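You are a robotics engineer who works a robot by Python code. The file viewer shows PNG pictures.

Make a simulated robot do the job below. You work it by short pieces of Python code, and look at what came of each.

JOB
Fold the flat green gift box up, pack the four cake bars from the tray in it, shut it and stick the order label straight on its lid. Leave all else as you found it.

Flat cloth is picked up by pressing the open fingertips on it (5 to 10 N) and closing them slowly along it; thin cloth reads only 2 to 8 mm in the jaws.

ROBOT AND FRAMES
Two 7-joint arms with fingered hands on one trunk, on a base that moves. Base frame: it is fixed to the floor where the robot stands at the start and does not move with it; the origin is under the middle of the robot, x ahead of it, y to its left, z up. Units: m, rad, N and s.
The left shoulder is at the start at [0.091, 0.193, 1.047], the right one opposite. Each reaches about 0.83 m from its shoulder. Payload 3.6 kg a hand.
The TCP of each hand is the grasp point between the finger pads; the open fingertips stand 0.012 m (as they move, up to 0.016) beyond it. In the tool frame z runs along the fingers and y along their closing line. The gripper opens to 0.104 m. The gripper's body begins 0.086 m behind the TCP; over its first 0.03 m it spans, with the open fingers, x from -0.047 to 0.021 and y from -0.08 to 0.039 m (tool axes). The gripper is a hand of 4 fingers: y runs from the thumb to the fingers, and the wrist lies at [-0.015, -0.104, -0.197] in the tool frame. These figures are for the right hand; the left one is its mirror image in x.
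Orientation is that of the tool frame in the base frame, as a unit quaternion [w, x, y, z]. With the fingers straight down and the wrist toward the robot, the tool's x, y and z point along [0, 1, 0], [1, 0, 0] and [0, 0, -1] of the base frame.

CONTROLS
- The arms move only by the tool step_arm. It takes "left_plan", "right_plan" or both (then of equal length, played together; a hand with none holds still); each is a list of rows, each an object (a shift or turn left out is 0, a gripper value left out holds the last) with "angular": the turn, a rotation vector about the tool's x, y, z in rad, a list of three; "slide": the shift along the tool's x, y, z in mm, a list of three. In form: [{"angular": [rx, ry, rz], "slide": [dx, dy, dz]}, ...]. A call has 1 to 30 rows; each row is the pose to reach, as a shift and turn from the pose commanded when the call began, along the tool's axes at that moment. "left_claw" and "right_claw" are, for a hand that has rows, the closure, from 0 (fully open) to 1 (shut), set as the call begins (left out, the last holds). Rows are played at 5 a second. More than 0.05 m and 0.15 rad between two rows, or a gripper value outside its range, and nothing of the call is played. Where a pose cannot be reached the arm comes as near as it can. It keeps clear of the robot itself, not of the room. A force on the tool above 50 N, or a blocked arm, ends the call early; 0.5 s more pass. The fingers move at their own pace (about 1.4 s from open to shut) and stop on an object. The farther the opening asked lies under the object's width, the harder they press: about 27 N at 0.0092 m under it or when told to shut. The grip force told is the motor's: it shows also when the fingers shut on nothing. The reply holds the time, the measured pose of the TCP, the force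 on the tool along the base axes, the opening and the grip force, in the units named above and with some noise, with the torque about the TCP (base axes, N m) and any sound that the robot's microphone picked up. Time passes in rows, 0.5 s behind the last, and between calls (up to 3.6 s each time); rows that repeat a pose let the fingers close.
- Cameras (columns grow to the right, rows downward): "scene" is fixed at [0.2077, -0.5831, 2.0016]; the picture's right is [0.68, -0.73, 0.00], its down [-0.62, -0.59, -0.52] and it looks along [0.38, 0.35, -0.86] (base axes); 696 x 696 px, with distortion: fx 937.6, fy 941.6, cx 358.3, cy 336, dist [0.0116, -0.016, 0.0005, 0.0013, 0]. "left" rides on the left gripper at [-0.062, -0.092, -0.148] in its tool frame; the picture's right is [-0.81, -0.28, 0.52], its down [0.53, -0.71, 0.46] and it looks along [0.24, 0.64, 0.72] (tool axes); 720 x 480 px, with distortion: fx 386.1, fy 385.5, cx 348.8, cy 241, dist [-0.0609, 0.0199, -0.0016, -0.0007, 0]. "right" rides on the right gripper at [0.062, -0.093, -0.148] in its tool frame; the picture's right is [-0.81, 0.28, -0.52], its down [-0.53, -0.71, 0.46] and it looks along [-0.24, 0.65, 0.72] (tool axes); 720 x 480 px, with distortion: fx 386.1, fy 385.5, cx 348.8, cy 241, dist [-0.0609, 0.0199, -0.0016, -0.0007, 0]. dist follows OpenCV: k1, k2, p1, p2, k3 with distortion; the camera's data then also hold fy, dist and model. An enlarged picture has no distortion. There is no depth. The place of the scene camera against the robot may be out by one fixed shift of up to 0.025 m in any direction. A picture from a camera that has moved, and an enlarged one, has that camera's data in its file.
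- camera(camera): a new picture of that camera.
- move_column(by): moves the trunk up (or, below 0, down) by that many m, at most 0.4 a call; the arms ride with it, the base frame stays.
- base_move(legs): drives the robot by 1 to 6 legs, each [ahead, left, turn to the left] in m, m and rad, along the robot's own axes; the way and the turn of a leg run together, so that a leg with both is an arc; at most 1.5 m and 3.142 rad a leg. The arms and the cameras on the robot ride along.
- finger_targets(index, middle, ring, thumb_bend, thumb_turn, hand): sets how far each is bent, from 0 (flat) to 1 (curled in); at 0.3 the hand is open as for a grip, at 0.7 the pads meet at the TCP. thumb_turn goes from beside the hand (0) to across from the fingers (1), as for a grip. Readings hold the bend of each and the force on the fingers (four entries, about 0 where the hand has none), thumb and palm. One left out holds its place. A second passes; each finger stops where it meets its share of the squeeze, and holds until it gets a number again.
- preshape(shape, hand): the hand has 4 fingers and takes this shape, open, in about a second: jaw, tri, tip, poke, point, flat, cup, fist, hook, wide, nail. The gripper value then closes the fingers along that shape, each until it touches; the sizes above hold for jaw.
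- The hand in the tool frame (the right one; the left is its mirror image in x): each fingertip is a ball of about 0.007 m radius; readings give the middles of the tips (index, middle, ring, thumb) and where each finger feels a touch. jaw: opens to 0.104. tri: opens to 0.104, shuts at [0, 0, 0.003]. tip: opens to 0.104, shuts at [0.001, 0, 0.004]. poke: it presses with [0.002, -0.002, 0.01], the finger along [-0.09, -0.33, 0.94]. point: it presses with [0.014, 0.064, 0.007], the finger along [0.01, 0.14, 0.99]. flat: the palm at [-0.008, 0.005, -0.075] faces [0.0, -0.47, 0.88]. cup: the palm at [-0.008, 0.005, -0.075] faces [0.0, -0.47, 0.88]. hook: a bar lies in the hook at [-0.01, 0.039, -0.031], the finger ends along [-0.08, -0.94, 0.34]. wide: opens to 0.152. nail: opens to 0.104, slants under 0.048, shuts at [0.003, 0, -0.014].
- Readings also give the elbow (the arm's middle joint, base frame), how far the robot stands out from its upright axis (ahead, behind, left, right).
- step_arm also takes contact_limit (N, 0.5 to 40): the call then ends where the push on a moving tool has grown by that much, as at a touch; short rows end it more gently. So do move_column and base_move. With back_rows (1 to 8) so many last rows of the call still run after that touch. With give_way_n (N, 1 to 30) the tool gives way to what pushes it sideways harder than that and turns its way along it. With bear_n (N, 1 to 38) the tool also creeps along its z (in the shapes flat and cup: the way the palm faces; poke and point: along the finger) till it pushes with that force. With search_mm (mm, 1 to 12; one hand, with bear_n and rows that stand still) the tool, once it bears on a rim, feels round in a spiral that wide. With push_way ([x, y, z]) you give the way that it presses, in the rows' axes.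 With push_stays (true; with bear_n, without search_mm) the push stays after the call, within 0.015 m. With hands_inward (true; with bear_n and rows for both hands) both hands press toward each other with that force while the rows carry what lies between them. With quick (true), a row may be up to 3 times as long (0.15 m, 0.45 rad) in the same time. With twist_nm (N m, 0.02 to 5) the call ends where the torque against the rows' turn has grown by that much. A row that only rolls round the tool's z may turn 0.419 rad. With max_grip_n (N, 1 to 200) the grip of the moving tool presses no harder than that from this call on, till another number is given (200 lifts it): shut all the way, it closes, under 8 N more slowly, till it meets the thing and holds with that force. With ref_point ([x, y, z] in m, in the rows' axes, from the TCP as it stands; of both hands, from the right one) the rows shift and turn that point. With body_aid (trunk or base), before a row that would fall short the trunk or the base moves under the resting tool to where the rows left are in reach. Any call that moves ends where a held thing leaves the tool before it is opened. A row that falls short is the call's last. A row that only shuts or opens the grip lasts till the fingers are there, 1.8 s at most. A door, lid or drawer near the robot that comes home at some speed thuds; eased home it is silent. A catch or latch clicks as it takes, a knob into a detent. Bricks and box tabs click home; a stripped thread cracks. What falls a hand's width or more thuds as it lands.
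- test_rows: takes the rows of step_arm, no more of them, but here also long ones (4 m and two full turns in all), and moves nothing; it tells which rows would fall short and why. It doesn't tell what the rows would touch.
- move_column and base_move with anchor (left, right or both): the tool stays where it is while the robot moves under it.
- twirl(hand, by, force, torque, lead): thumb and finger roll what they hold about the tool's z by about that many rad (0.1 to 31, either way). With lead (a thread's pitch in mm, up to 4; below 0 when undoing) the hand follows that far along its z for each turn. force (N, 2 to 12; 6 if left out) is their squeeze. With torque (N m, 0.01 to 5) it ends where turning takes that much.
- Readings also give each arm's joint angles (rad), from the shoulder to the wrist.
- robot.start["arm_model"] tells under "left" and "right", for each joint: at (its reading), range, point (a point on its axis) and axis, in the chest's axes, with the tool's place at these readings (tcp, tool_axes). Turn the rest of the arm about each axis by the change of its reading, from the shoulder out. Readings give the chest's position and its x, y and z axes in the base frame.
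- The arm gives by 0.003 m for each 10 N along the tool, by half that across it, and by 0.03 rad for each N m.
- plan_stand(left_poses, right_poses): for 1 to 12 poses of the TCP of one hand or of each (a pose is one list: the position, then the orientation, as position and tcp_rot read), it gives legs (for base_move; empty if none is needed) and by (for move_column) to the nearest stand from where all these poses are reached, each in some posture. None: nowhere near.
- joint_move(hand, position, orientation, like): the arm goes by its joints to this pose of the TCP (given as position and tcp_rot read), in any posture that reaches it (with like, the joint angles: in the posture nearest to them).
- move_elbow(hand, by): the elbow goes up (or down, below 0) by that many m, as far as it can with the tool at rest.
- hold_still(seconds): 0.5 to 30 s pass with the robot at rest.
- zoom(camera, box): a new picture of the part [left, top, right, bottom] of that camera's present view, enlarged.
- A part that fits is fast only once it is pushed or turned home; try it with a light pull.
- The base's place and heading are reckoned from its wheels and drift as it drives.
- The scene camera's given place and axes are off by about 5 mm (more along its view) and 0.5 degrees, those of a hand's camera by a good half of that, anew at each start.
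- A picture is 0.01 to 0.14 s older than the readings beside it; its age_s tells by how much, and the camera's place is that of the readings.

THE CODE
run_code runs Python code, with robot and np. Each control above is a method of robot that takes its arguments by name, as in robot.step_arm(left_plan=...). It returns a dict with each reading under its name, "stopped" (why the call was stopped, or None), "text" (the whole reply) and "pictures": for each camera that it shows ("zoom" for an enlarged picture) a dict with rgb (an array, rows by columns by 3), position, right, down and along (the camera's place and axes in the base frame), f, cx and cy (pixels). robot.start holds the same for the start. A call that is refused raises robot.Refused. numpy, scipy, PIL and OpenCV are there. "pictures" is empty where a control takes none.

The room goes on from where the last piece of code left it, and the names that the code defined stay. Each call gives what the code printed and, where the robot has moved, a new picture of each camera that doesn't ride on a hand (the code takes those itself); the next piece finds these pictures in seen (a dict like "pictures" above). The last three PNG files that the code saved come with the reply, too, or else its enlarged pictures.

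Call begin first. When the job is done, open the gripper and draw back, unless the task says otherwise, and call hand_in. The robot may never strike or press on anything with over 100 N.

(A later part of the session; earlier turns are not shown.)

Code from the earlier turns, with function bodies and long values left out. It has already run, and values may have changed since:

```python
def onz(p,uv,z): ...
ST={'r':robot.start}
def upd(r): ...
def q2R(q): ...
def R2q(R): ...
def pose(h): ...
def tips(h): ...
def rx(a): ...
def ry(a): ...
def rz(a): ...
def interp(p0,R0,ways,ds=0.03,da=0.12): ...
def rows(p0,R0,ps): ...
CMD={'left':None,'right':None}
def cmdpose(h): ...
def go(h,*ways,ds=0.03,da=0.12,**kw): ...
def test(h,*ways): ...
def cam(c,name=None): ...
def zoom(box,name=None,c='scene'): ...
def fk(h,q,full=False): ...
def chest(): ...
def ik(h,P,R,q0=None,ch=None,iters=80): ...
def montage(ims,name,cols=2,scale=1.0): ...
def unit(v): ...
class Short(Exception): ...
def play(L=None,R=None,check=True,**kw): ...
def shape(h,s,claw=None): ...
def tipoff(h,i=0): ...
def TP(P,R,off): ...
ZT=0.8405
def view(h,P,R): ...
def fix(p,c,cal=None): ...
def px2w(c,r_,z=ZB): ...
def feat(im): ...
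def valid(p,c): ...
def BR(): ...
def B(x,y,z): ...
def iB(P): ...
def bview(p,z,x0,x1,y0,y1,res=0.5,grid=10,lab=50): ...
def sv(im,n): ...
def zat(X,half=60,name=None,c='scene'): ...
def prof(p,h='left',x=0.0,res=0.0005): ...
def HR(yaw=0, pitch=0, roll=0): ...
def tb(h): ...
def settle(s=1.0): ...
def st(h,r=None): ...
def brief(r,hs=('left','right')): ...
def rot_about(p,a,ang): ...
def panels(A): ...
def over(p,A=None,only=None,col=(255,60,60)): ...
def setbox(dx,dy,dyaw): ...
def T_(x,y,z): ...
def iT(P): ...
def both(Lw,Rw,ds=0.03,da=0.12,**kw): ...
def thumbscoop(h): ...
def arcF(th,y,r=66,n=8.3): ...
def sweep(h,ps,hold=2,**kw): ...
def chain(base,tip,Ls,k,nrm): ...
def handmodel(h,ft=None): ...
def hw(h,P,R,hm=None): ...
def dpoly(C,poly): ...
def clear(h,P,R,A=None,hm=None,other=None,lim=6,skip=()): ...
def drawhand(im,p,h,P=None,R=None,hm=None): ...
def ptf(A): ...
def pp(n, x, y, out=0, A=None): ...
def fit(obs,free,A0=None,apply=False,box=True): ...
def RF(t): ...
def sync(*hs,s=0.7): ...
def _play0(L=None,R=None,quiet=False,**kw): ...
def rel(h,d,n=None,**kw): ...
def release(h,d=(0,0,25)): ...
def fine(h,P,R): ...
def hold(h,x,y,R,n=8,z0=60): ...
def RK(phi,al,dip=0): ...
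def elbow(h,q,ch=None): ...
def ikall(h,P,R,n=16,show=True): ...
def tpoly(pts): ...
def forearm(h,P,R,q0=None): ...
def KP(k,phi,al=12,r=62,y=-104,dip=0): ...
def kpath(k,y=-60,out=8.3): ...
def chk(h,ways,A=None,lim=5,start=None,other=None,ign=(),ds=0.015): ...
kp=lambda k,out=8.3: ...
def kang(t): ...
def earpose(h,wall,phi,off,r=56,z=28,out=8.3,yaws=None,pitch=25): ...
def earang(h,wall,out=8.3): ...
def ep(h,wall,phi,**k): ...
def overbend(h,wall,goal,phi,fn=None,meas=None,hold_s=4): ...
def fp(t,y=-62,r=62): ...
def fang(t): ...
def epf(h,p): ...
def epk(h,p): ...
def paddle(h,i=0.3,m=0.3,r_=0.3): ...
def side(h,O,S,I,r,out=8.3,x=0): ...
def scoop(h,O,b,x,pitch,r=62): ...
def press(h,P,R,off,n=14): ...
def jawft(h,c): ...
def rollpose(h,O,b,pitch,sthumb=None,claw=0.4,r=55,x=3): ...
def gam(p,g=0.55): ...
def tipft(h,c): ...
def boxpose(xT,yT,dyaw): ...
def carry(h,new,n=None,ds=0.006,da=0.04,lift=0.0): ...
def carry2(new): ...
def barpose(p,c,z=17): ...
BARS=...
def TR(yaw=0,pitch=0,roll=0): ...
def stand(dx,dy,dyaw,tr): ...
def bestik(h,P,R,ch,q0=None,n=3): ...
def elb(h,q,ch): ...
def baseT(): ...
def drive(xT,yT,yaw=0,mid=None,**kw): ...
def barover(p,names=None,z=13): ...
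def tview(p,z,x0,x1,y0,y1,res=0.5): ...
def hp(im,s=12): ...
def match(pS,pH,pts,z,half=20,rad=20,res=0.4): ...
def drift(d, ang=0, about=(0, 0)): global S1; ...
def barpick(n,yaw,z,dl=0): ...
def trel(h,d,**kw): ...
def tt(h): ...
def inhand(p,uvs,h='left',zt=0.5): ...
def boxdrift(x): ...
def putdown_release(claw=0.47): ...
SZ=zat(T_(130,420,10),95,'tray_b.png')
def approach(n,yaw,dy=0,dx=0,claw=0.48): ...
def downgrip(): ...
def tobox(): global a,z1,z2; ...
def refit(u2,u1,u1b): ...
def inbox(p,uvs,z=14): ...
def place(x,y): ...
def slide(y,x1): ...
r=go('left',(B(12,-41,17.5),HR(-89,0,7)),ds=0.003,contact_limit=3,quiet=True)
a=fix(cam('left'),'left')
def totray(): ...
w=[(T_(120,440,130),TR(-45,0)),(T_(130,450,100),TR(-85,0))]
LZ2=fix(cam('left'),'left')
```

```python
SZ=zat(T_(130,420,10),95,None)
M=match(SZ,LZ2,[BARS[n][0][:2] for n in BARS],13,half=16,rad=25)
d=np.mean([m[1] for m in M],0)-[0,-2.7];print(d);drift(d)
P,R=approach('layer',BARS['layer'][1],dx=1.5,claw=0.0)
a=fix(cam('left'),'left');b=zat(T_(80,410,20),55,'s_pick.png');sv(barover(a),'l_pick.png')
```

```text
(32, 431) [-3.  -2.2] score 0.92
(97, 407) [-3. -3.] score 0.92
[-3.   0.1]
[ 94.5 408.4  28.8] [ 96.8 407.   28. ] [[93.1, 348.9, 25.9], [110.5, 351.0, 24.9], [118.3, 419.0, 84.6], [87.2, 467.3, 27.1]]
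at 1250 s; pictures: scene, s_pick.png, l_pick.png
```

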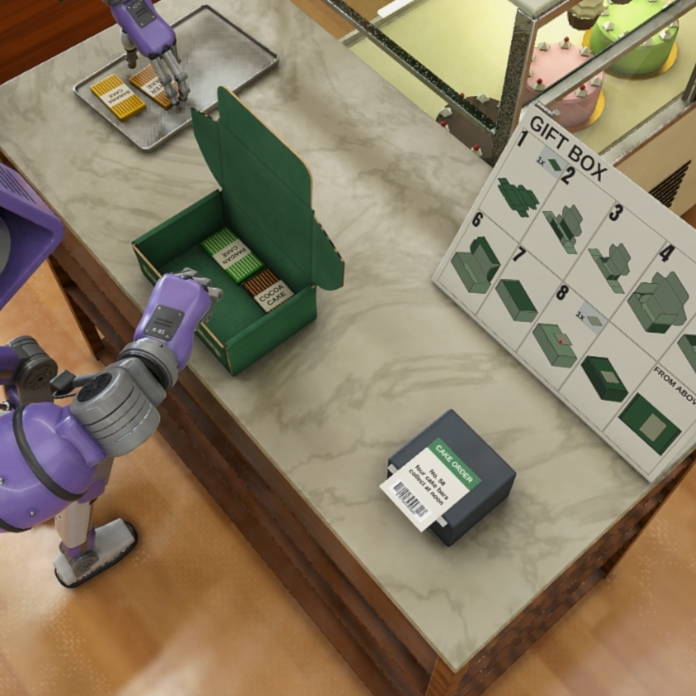

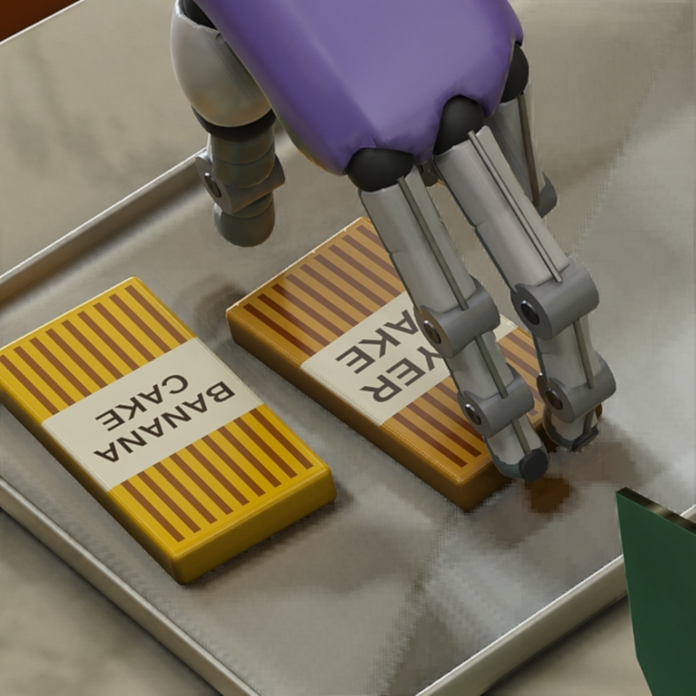

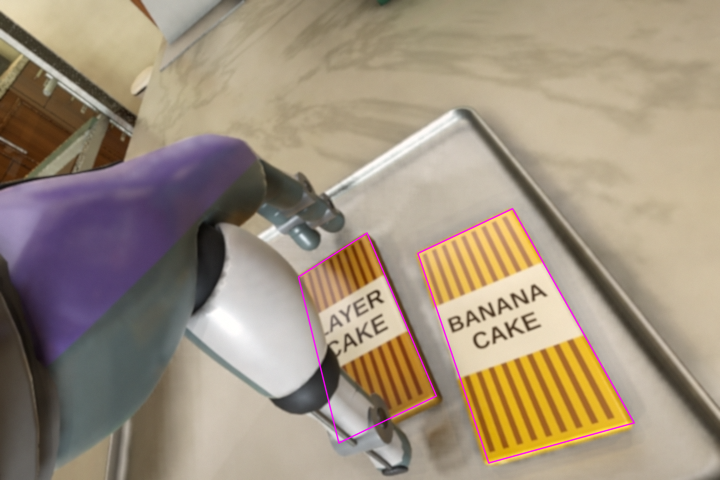

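```python
def shiftbar(n,new,yawnew):
    c,yaw=BARS[n]
    go('left',(T_(c[0],c[1],26),TR(yaw,1)),quiet=True);sync('left')
    r=trel('left',(0,0,-16),ds=0.0015,contact_limit=2.0,quiet=True);sync('left');print(r['stopped'] and r['stopped'][:40],tt('left'),ST['r']['left_touch'])
    if iT(tips('left'))[[0,1,3],2].max()>13.5: print('HIGH');return
    CMD['left']=pose('left');trel('left',(0,0,0.4),quiet=True)
    r=play(L=[cmdpose('left')]*10,left_claw=1.0,max_grip_n=5,check=False,quiet=True);r=settle(1.0)
    print(tt('left'),r['left_opening'],r['left_gripper_force'],r['left_finger forces'],r['left_mean force'])
    if not 0.085<r['left_opening']<0.1: print('BAD');return
    trel('left',(0,0,7),ds=0.003,quiet=True)
    go('left',(T_(new[0],new[1],21),TR(yawnew,1)),ds=0.008,da=0.04,quiet=True,contact_limit=4);sync('left');print(ST['r']['left_opening'])
    r=trel('left',(0,0,-12),ds=0.0015,contact_limit=2.0,quiet=True);sync('left');print(r['stopped'] and r['stopped'][:40],tt('left'))
    p=iT(pose('left')[0]);BARS[n]=(np.r_[p[:2],13],yawnew)
    play(L=[cmdpose('left')]*6,left_claw=0.0,check=False,quiet=True);settle(0.5)
    trel('left',(0,0,35),ds=0.006,quiet=True);sync('left')
shiftbar('layer',(150,405),-90)
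a=fix(cam('left'),'left');b=zat(T_(80,410,20),70,'s_pick.png');sv(barover(a),'l_pick.png')
```

```text
Traceback (most recent call last):
  File "code146", line 17, in <module>
    shiftbar('layer',(150,405),-90)
    ~~~~~~~~^^^^^^^^^^^^^^^^^^^^^^^
  File "code146", line 5, in shiftbar
    r=trel('left',(0,0,-16),ds=0.0015,contact_limit=2.0,quiet=True);sync('left');print(r['stopped'] and r['stopped'][:40],tt('left'),ST['r']['left_touch'])
                                                                                                                                     ~~~~~~~^^^^^^^^^^^^^^
KeyError: 'left_touch'
at 1258 s; pictures: scene
```

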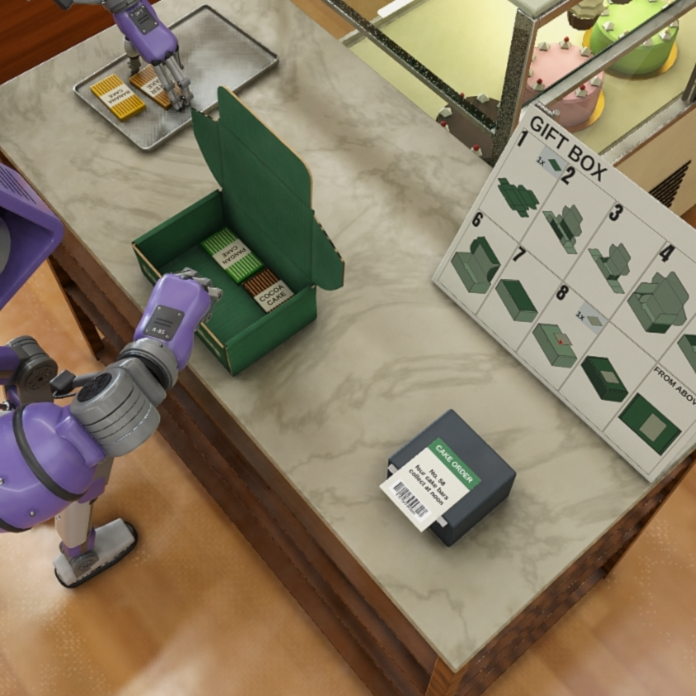

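```python
def shiftbar(n,new,yawnew,down=True):
    c,yaw=BARS[n]
    if down:
        go('left',(T_(c[0],c[1],26),TR(yaw,1)),quiet=True);sync('left')
        r=trel('left',(0,0,-16),ds=0.0015,contact_limit=2.0,quiet=True);sync('left')
    print(tt('left'),ST['r'].get('left_touch'))
    if iT(tips('left'))[[0,1,3],2].max()>13.5: print('HIGH');return
    CMD['left']=pose('left');trel('left',(0,0,0.2),quiet=True)
    r=play(L=[cmdpose('left')]*10,left_claw=1.0,max_grip_n=5,check=False,quiet=True);r=settle(1.0)
    print(tt('left'),r['left_opening'],r['left_gripper_force'],r['left_finger forces'],r['left_mean force'])
    if not 0.085<r['left_opening']<0.1: print('BAD');return
    trel('left',(0,0,7),ds=0.003,quiet=True)
    go('left',(T_(new[0],new[1],21),TR(yawnew,1)),ds=0.008,da=0.04,quiet=True,contact_limit=4);sync('left');print(ST['r']['left_opening'])
    r=trel('left',(0,0,-12),ds=0.0015,contact_limit=2.0,quiet=True);sync('left');print(r['stopped'] and r['stopped'][:40],tt('left'))
    p=iT(pose('left')[0]);BARS[n]=(np.r_[p[:2],13],yawnew)
    play(L=[cmdpose('left')]*6,left_claw=0.0,check=False,quiet=True);settle(0.5)
    trel('left',(0,0,35),ds=0.006,quiet=True);sync('left')
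shiftbar('layer',(150,405),-90,down=False)
a=fix(cam('left'),'left');b=zat(T_(80,410,20),70,'s_pick.png');sv(barover(a),'l_pick.png')
```

```text
[[96.8, 346.1, 10.5], [114.4, 348.6, 8.4], [121.2, 417.3, 68.2], [89.7, 464.9, 9.5]] None
[[95.4, 352.5, 11.0], [114.1, 355.7, 9.6], [122.3, 415.1, 76.7], [89.7, 460.9, 9.0]] 0.09 4.9 [3.0, 2.9, 0.0, 0.0, 6.3, 0.1] [0.26, -0.32, 1.14]
0.0929
stopped in row 8 (left hand): the force  [[140.9, 354.0, 11.9], [159.7, 354.6, 11.6], [175.2, 412.0, 79.2], [148.9, 462.9, 11.2]]
at 1277 s; pictures: scene, s_pick.png, l_pick.png
```

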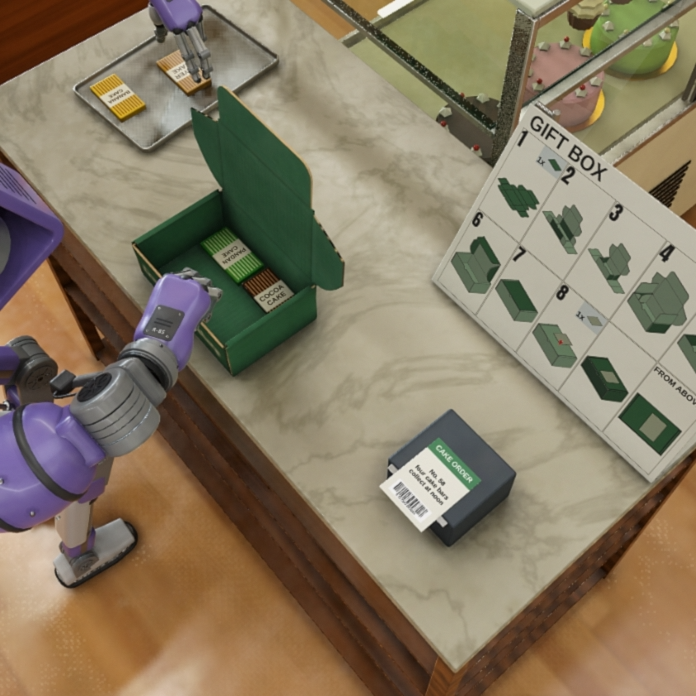

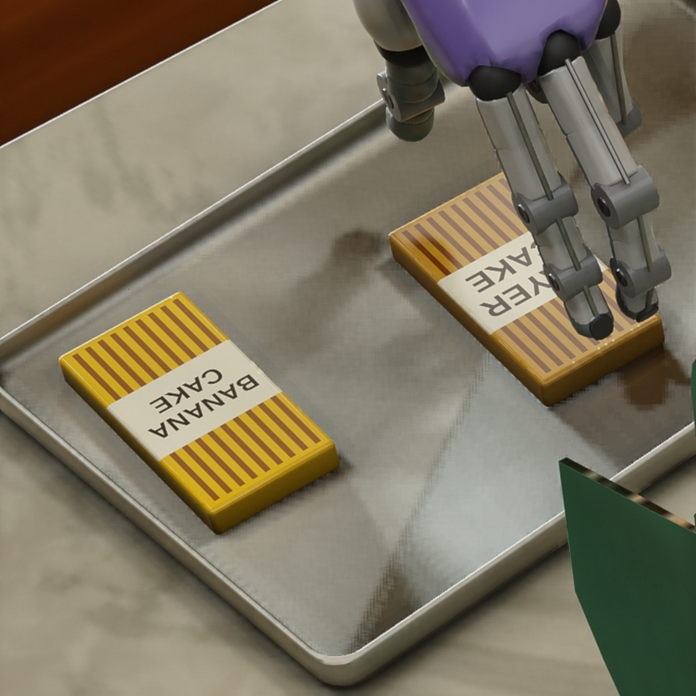

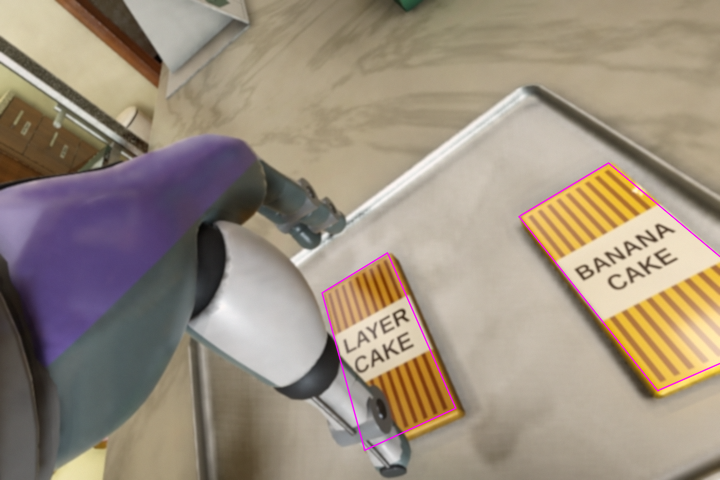

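```python
trel('left',(0,0,15),quiet=True)
P,R=approach('banana',BARS['banana'][1],dx=2.5,dy=0.5,claw=0.03)
a=fix(cam('left'),'left');b=zat(T_(40,440,20),45,'s_pick.png');sv(barover(a),'l_pick.png')
print([np.round(iT(onz(a,uv,ZT+0.012))) for uv in[]])
sv(tview(a,12,-30,100,440,520,0.15),'tv.png')
```

```text
[ 32.2 430.   27.7] [ 32.6 430.2  28. ] [[23.8, 374.0, 24.4], [40.0, 371.8, 24.2], [57.5, 437.7, 83.1], [31.8, 487.7, 24.8]]
[]
at 1285 s; pictures: scene, s_pick.png, l_pick.png, tv.png
```

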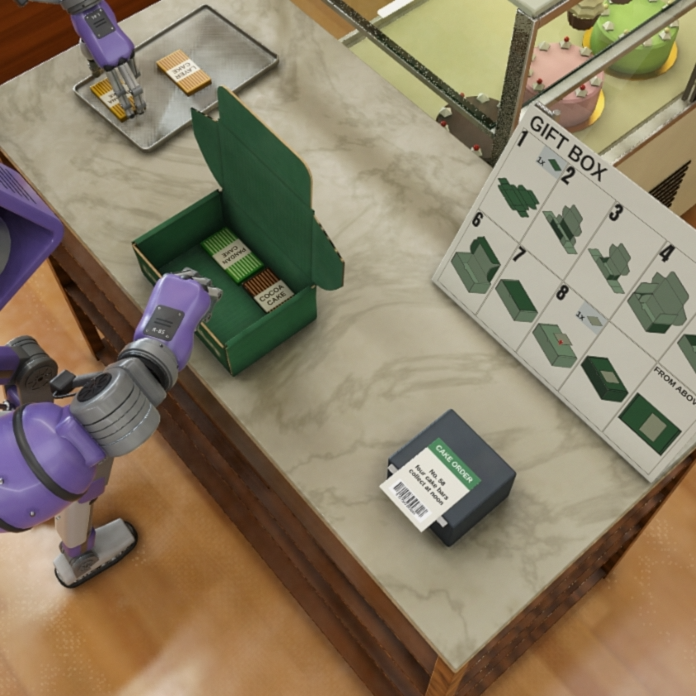

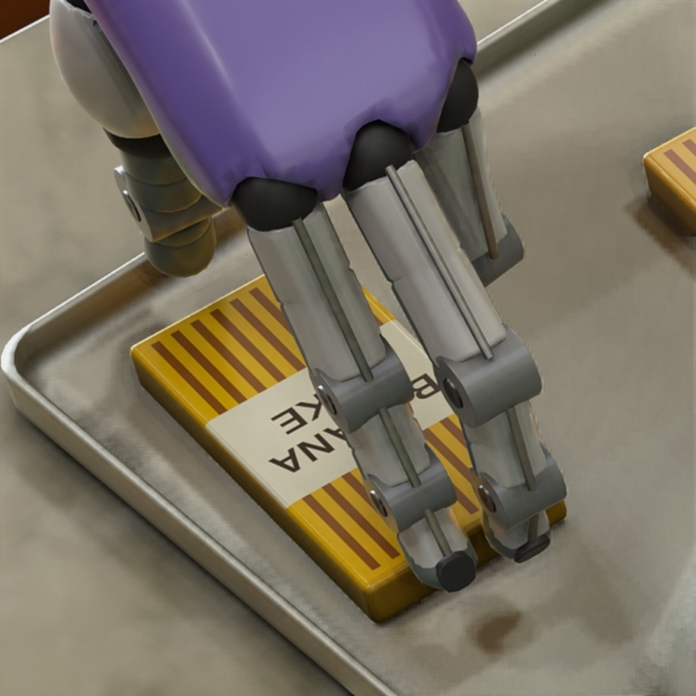

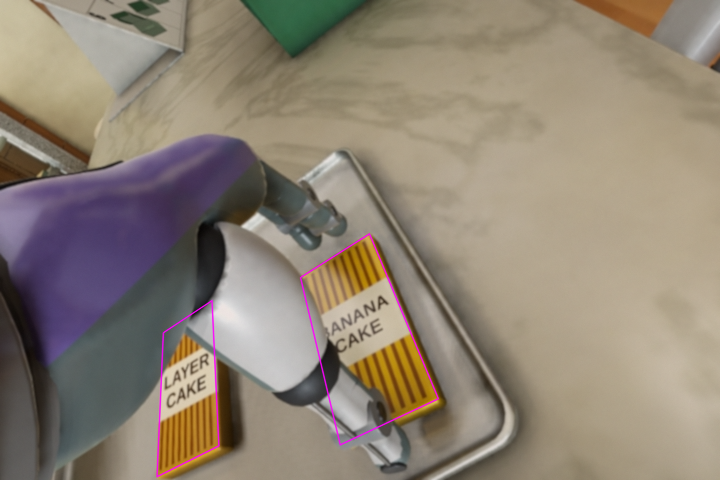

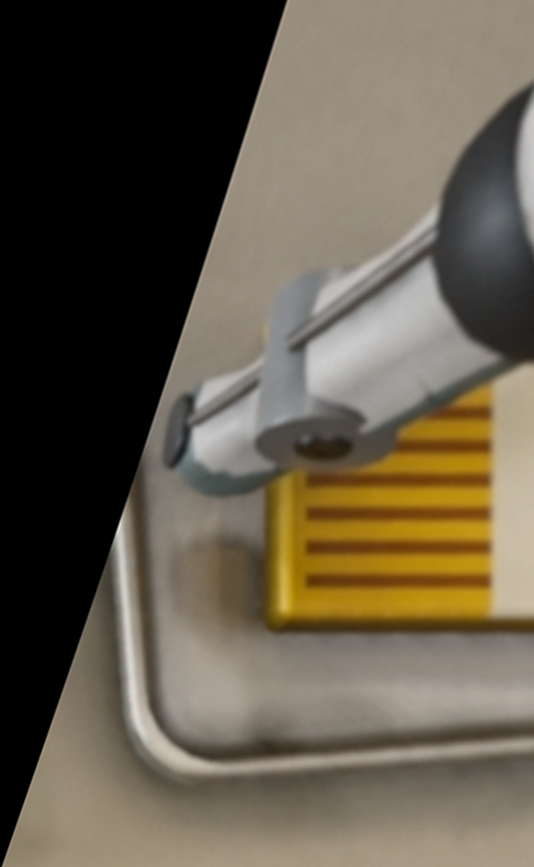

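```python
shiftbar('banana',(62,425),-90)
w=[(T_(62,425,75),TR(-90)),(T_(62,425,75),TR(0))]
chk('left',w);go('left',*w,left_claw=0.42,quiet=True);sync('left')
a=fix(cam('left'),'left');sv(barover(a),'l_pick.png');sv(tview(a,13,0,220,330,490,0.3),'tv.png')
print(BARS,ST['r']['left_joint angles'])
```

```text
[[21.6, 375.4, 11.2], [38.4, 375.3, 10.3], [55.6, 439.5, 69.3], [29.6, 489.1, 10.9]] None
[[22.8, 378.2, 10.5], [39.8, 378.7, 11.6], [56.6, 437.0, 78.2], [30.5, 487.4, 10.2]] 0.0933 4.9 [0.8, 4.8, 0.0, 0.0, 4.8, 0.0] [-0.52, 0.09, 3.05]
0.0912
stopped in row 6 (left hand): the force  [[56.0, 371.7, 11.2], [72.7, 372.5, 11.8], [88.5, 430.9, 79.1], [63.1, 481.2, 11.3]]
chk left 18 rows: clear
{'banana': (array([ 64.0464, 424.6218,  13.    ]), -90), 'layer': (array([149.8072, 406.3195,  13.    ]), -90)} [1.461, 0.984, -1.044, 2.269, 0.735, -1.506, 1.134]
at 1314 s; pictures: scene, l_pick.png, tv.png
```

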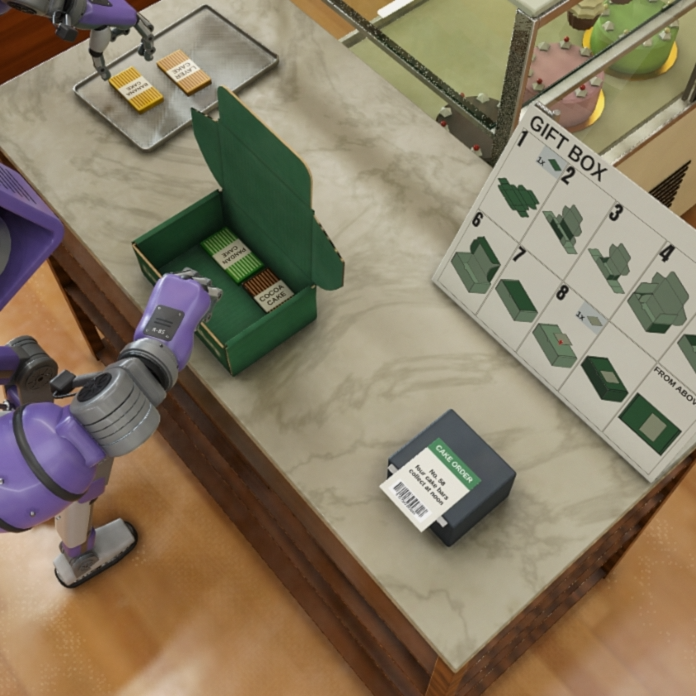

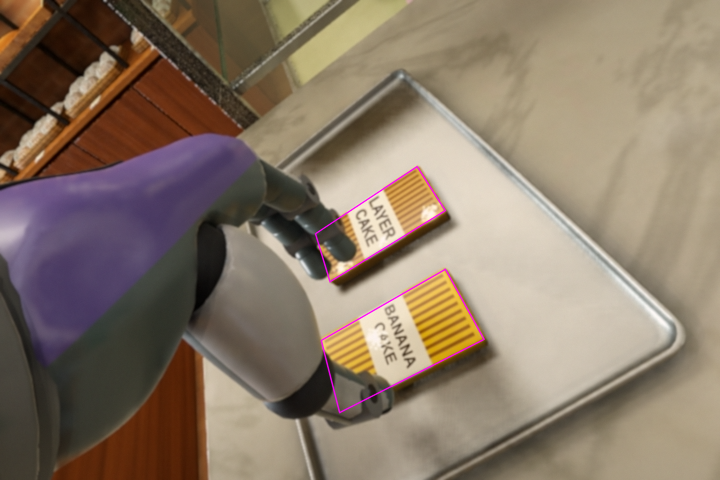

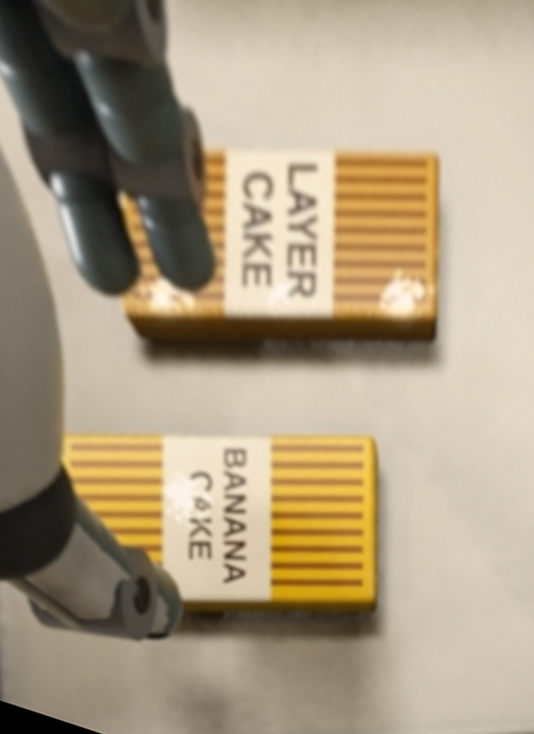

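```python
def pickw(n):
    P,R=approach(n,0,dx=1.5,claw=0.42)
    r=trel('left',(0,0,-17),ds=0.0015,contact_limit=2.0,quiet=True);sync('left');print(r['stopped'] and r['stopped'][:40],tt('left'),ST['r'].get('left_touch'))
    if iT(tips('left'))[[0,1,3],2].max()>13.2: print('HIGH');return False
    CMD['left']=pose('left');trel('left',(0,0,0.3),quiet=True)
    r=play(L=[cmdpose('left')]*10,left_claw=1.0,max_grip_n=5,check=False,quiet=True);r=settle(1.0)
    print(tt('left'),r['left_opening'],r['left_gripper_force'],r['left_finger forces'],r['left_mean force'],r.get('left_touch'))
    if not 0.04<r['left_opening']<0.052: print('BAD');return False
    trel('left',(0,0,25),ds=0.006,quiet=True);r=settle(0.7);print(r['left_opening'],r['left_gripper_force'],r['left_finger forces'],r['left_mean force'])
    if r['left_opening']<0.04: return False
    go('left',(T_(40,400,130),TR(0)),ds=0.02,quiet=True);sync('left');del BARS[n];return True
if pickw('banana'): tobox()
```

```text
[ 65.1 424.3  29. ] [ 64.  424.6  28. ] [[102.9, 415.7, 25.3], [102.1, 431.5, 25.4], [57.6, 449.0, 84.0], [27.3, 424.3, 26.4]]
stopped in row 12 (left hand): the force [[100.5, 416.1, 10.6], [100.3, 432.9, 10.4], [55.8, 449.3, 69.7], [25.5, 424.6, 12.1]] [None, [0.0123, 0.0366, 0.0115], None, None]
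[[93.0, 415.8, 11.8], [93.2, 432.8, 12.5], [58.7, 448.8, 81.5], [32.8, 424.5, 13.1]] 0.0455 5.0 [2.5, 2.4, 0.0, 0.0, 5.1, 0.0] [0.1, -0.35, 0.33] [[-0.0076, 0.024, 0.0045], [0.0094, 0.0245, 0.0036], None, [-0.0005, -0.0261, 0.0025]]
0.0455 4.5 [2.6, 2.4, 0.0, 0.0, 5.0, 0.0] [0.08, 0.09, -0.29]
drive [[-0.128, -0.0, 0.0], [0.0, -0.23, 0.0]] None None
(array([-541.2308,   26.0699]), np.float64(-0.3813248099573405))
0.0459 [-24. 176. 131.]
chk left 6 rows: clear
at 1337 s; pictures: scene, z.png
```

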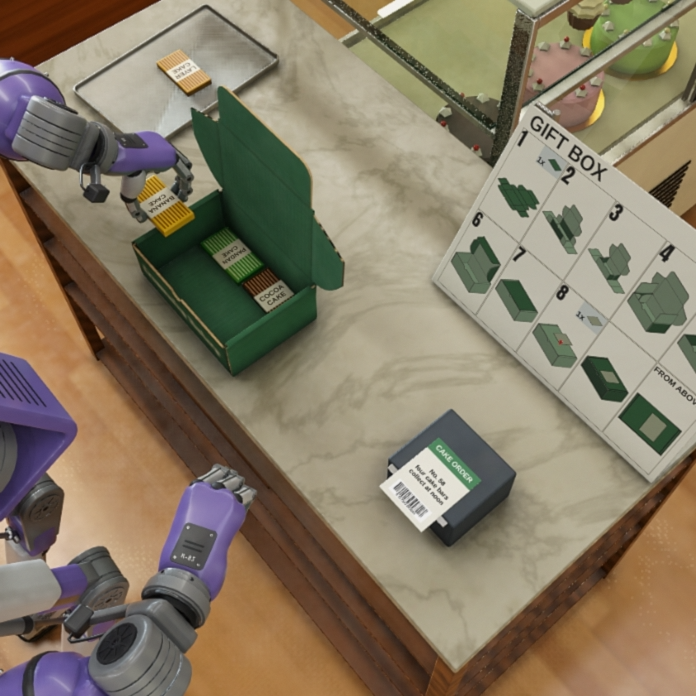

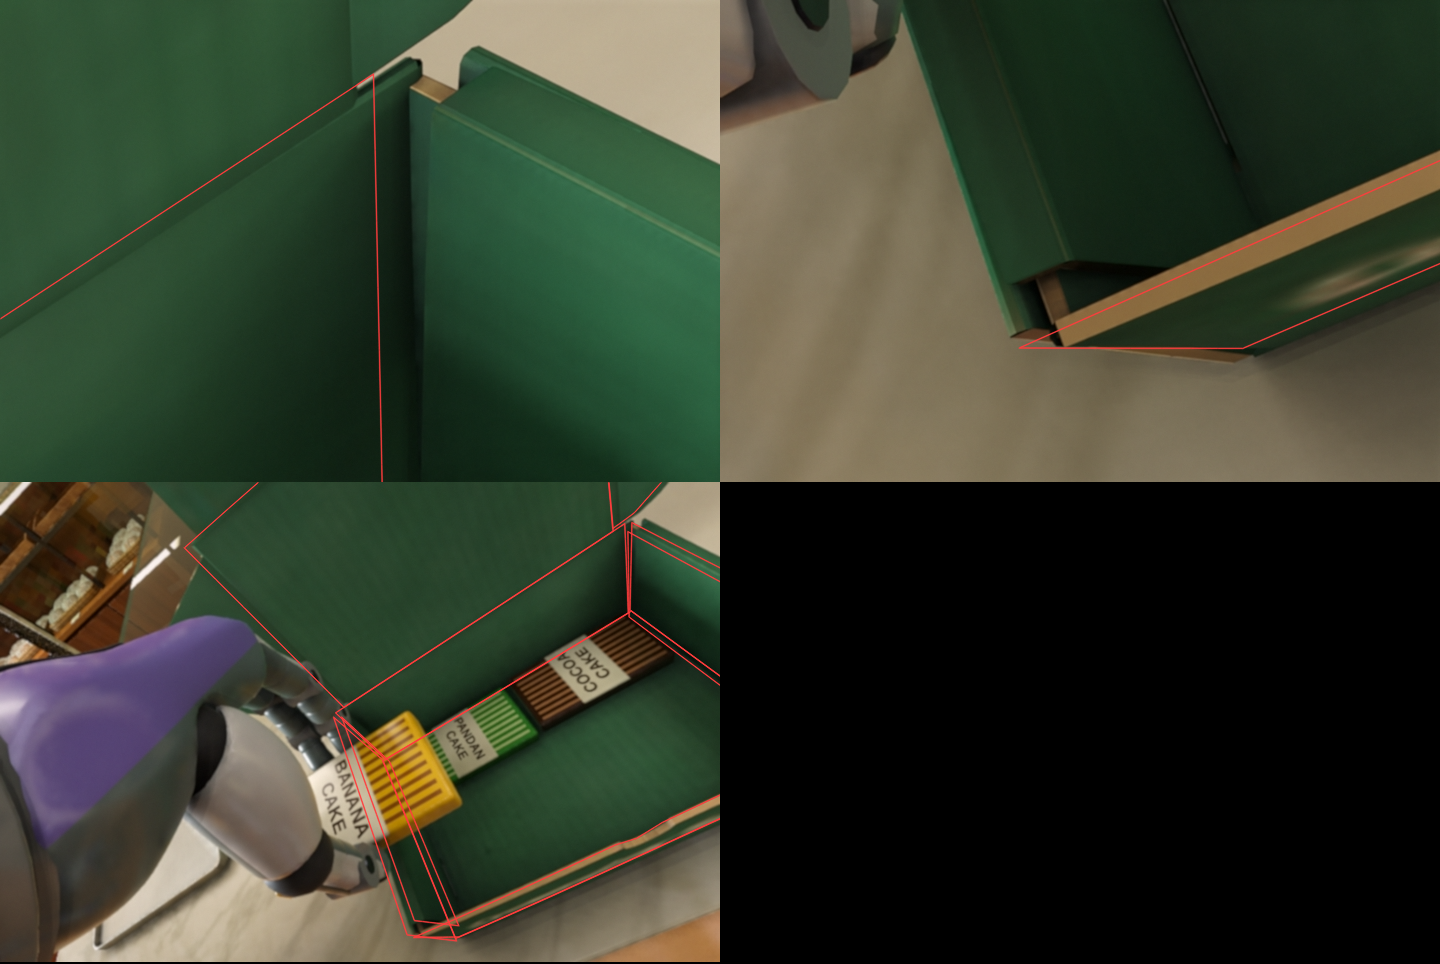

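```python
refit((341,333),(417,64),(354,100))
print(inhand(a,[(411,229),(462,320)]))
print(clear('left',B(-19,-48,14),HR(0),lim=10))
go('left',(B(-15,-47,125),HR(0)),ds=0.02,quiet=True);sync('left')
r=go('left',(B(-15,-47,60),HR(0)),(B(-17,-47,32),HR(0)),ds=0.008,contact_limit=3,quiet=True);print(r['stopped']);sync('left');fine('left',B(-18,-47,30),HR(0));sync('left');st('left')
a=fix(cam('left'),'left');SB=zat(B(-20,-40,40),60,'s_box.png');sv(over(a,only=['base','F','K','Ol','Or','Il','Ir','Lid','Dr']),'l_box.png')
```

```text
box [-1.1 -3.9 -0.2] {} res mm [-0.7  0.8 -0.2 -1.   0.1 -0.5]
[[-47.1  19.9   0.5]
 [-48.3 -30.7   0.5]]
[('f02', 'base', 0.0), ('f12', 'base', 0.8), ('t2', 'base', 1.2), ('t0', 'F', 3.1), ('t1', 'F', 5.6), ('t2', 'F', 6.1), ('f02', 'table', 2.5), ('f12', 'table', 3.3), ('t2', 'table', 3.7)]
None
left tcp [-18.5 -47.5  30.7] tips [[10.5, -56.5, 25.9], [10.4, -38.5, 26.2], [-23.0, -23.1, 95.7], [-50.5, -48.0, 28.1]] touch [[4.8, -57.1, 26.5], [4.5, -39.0, 26.5], None, [-43.5, -47.7, 28.1]] F [ 0.2 -0.3 -0.4] ff [2.2, 3.0, 0.1, 0.1, 5.1, 0.0]
at 1347 s; pictures: scene, s_box.png, l_box.png
```

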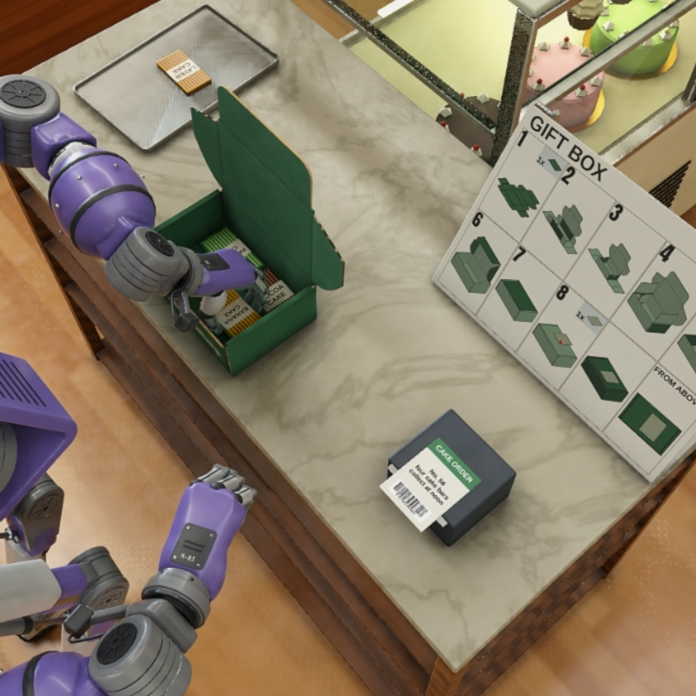

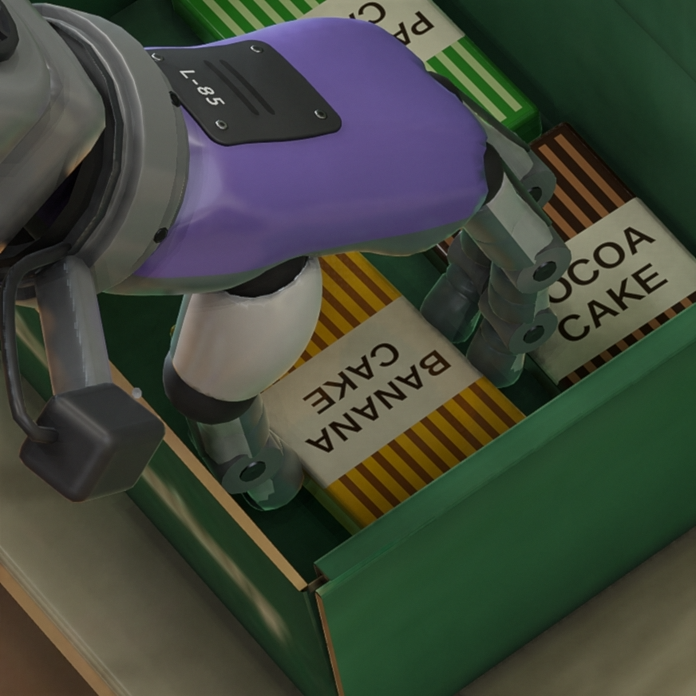

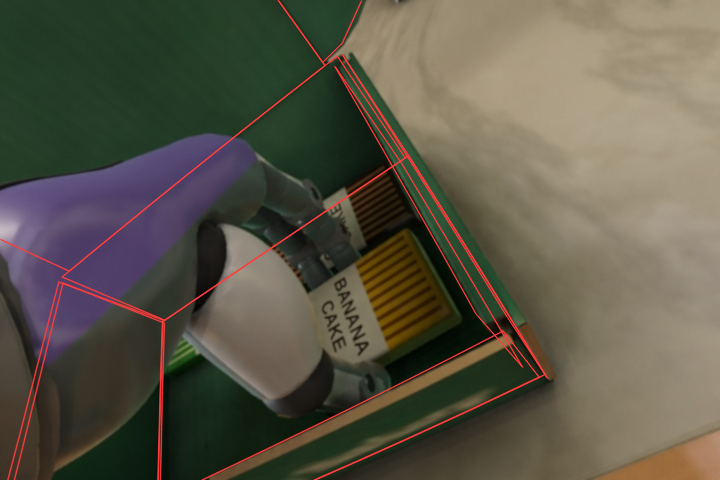

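```python
r=go('left',(B(-19.5,-47,10),HR(0)),ds=0.0015,contact_limit=2.0);print(r['left_opening'])
if tb('left')[[0,1,3],2].max()<13.2:
    sync('left')
    play(L=[cmdpose('left')]*6,left_claw=0.51,check=False,quiet=True);settle(0.5);st('left')
    rel('left',(0,0,16),ds=0.004,quiet=True);rel('left',(5,0,15),ds=0.005,quiet=True);rel('left',(0,0,85),ds=0.02,quiet=True)
    go('left',(B(-30,80,135),HR(0)),quiet=True);sync('left')
a=fix(cam('left'),'left');SB=zat(B(0,0,40),100,'s_box.png');sv(bview(a,14.5,-90,90,-130,130,0.3),'top.png')
```

```text
left tcp [-19.2 -46.3  17. ] tips [[9.9, -55.2, 12.6], [9.8, -37.2, 12.9], [-24.7, -21.9, 81.9], [-50.9, -45.4, 14.2]] touch [[3.3, -55.0, 13.5], [6.1, -37.4, 12.9], None, [-46.2, -45.4, 13.6]] F [ 0.2 -0.4 -0.8] ff [2.0, 3.6, 0.0, 0.1, 5.1, 0.0]
   t 1349.9 stopped: stopped in row 10 (left hand): the force on the tool changed by as much as was asked; the commanded pose now l 
0.0455
at 1350 s; pictures: scene, s_box.png, top.png
```

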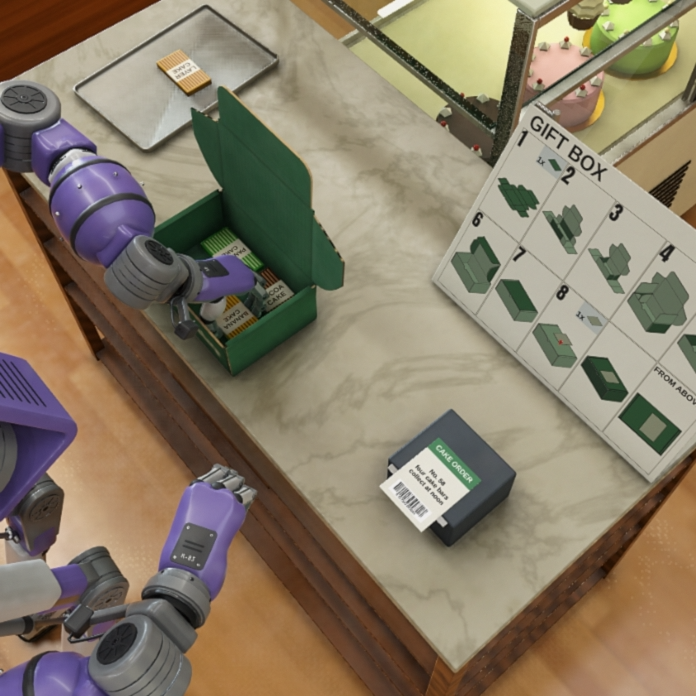

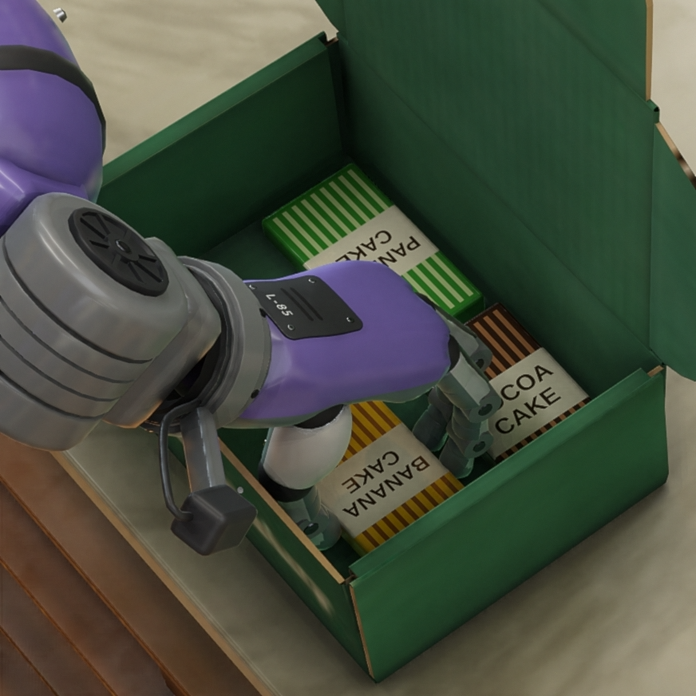

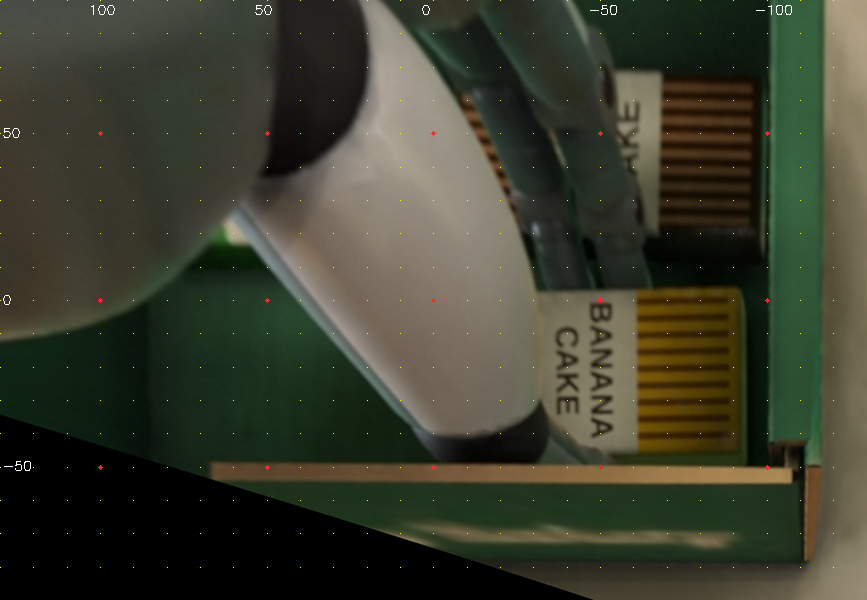

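```python
sync('left');rel('left',(0,-2.5,0),quiet=True);sync('left');st('left')
def rel2():
    play(L=[cmdpose('left')]*6,left_claw=0.51,check=False,quiet=True);settle(0.5);st('left')
    rel('left',(0,0,16),ds=0.004,quiet=True);rel('left',(5,0,15),ds=0.005,quiet=True);rel('left',(0,0,85),ds=0.02,quiet=True)
    go('left',(B(-30,80,135),HR(0)),quiet=True);sync('left')
rel2()
a=fix(cam('left'),'left');SB=zat(B(0,0,40),100,'s_box.png');sv(bview(a,14.5,-90,90,-130,130,0.3),'top.png')
```

```text
left tcp [-19.9 -48.5  16.8] tips [[9.3, -56.1, 12.4], [9.0, -39.4, 12.7], [-25.2, -24.1, 81.7], [-51.8, -48.9, 13.1]] touch [[3.4, -56.1, 13.5], [2.7, -39.6, 13.5], None, [-46.8, -48.8, 13.2]] F [ 0.1 -0.  -0.1] ff [2.0, 3.1, 0.1, 0.0, 5.0, 0.0]
left tcp [-20.1 -48.5  17.2] tips [[10.8, -56.8, 13.4], [11.0, -39.1, 13.0], [-25.6, -24.2, 82.1], [-54.2, -48.4, 14.2]] touch [None, [22.9, -40.1, 15.0], None, None] F [-1.3 -0.2  0.8] ff [0.0, 0.9, 0.0, 0.1, 0.1, 0.0]
at 1360 s; pictures: scene, s_box.png, top.png
```

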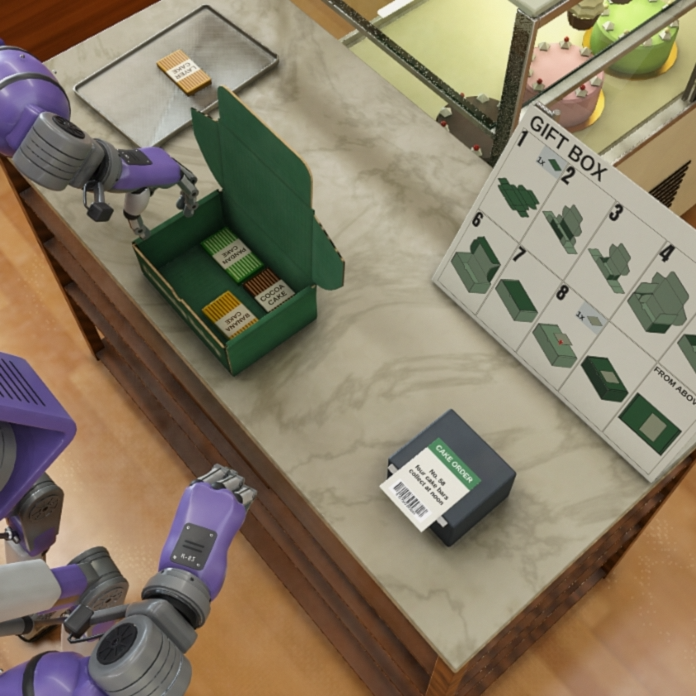

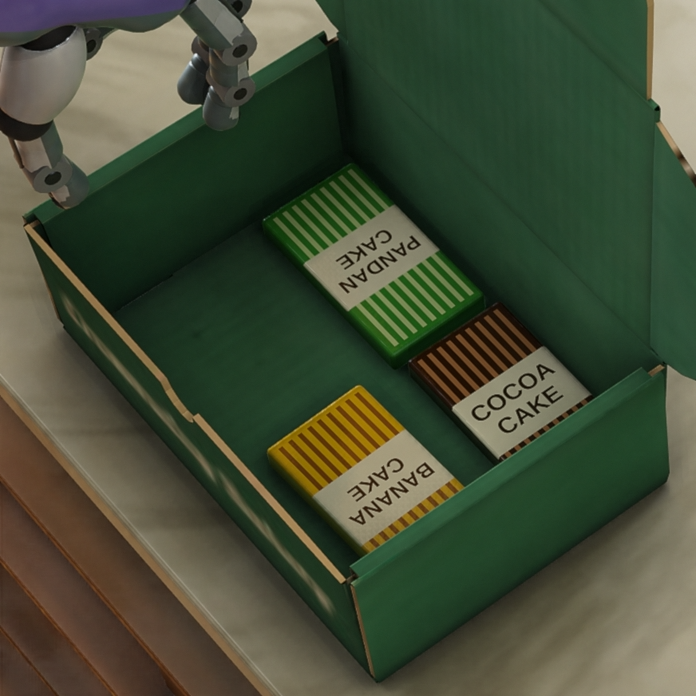

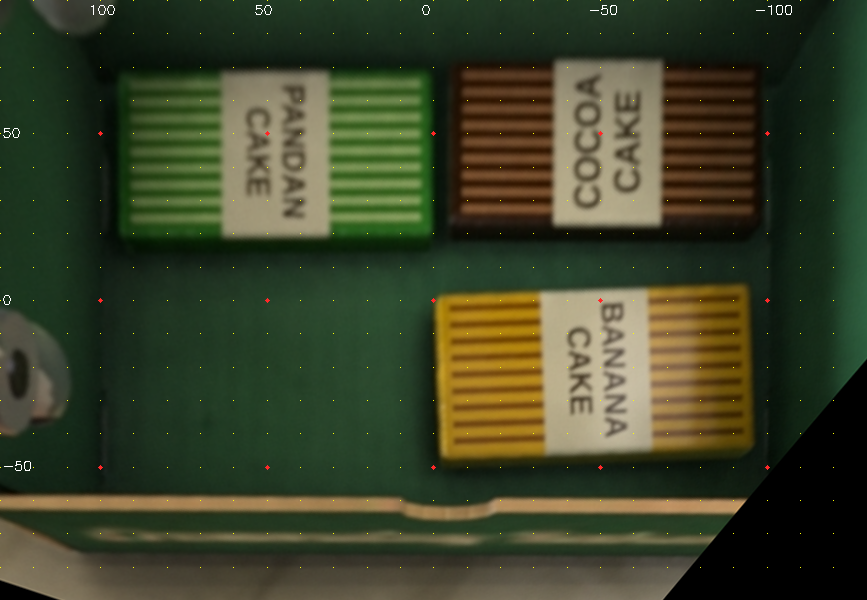

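```python
totray()
w=[(T_(60,400,110),TR(0,0)),(T_(85,440,70),TR(0,0))]
chk('left',w);go('left',*w,left_claw=0.42,quiet=True);sync('left')
a=fix(cam('left'),'left');sv(barover(a),'l_pick.png');sv(tview(a,13,100,200,330,490,0.2),'tv.png')
```

```text
off left [1.5 4.2 0.9] ang 0.6
drive [[-0.001, 0.226, 0.0], [0.123, 0.0, 0.0]] None None
(array([-418.0684,  261.0112]), np.float64(-0.6053186515750673))
chk left 8 rows: clear
at 1368 s; pictures: scene, l_pick.png, tv.png
```

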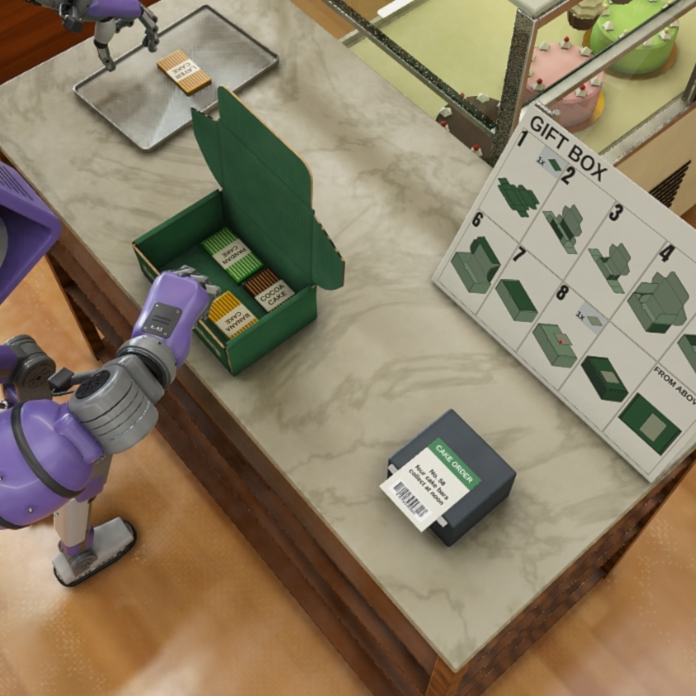

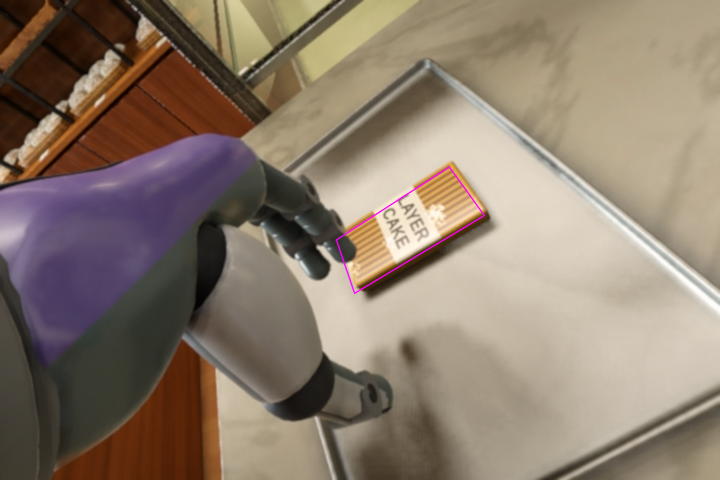

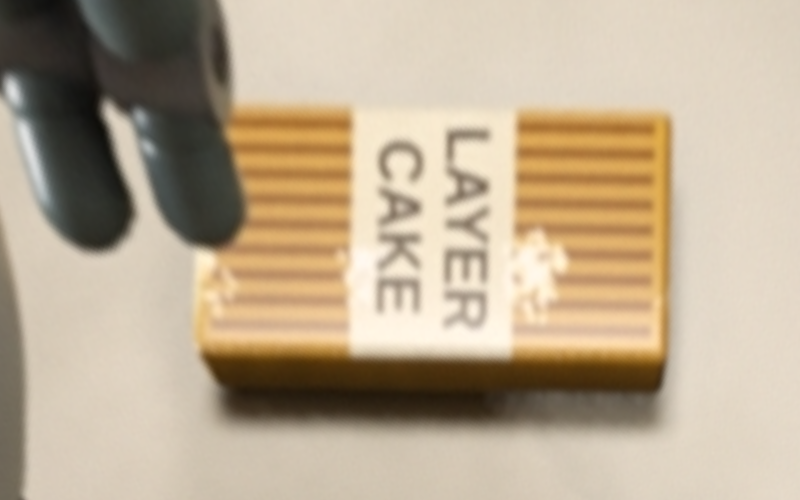

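```python
drift((2.5,-2.7))
if pickw('layer'): tobox()
```

```text
[150.7 406.9  27.7] [149.8 406.3  28. ] [[187.9, 398.9, 23.5], [188.2, 416.2, 23.5], [143.5, 431.8, 83.9], [112.3, 407.3, 24.5]]
stopped in row 11 (left hand): the force [[187.3, 398.7, 11.3], [187.6, 416.0, 11.3], [142.9, 431.7, 71.7], [111.7, 407.2, 12.3]] None
[[179.2, 396.7, 11.3], [179.4, 413.7, 10.8], [144.3, 430.9, 79.3], [117.5, 405.1, 12.6]] 0.0461 5.0 [2.4, 2.4, 0.1, 0.0, 4.5, 0.1] [-0.04, -0.08, -0.04] [[-0.0091, 0.0234, 0.0035], [0.0091, 0.0235, 0.0045], None, [0.0009, -0.0265, 0.0033]]
0.0461 4.6 [2.2, 2.2, 0.1, 0.0, 4.5, 0.0] [-0.07, 0.13, -0.4]
drive [[-0.126, -0.001, 0.0], [0.003, -0.24, 0.011]] None None
(array([-548.8367,   20.3813]), np.float64(-0.20424819498349045))
0.0454 [-26. 163. 131.]
chk left 5 rows: clear
at 1393 s; pictures: scene, z.png
```

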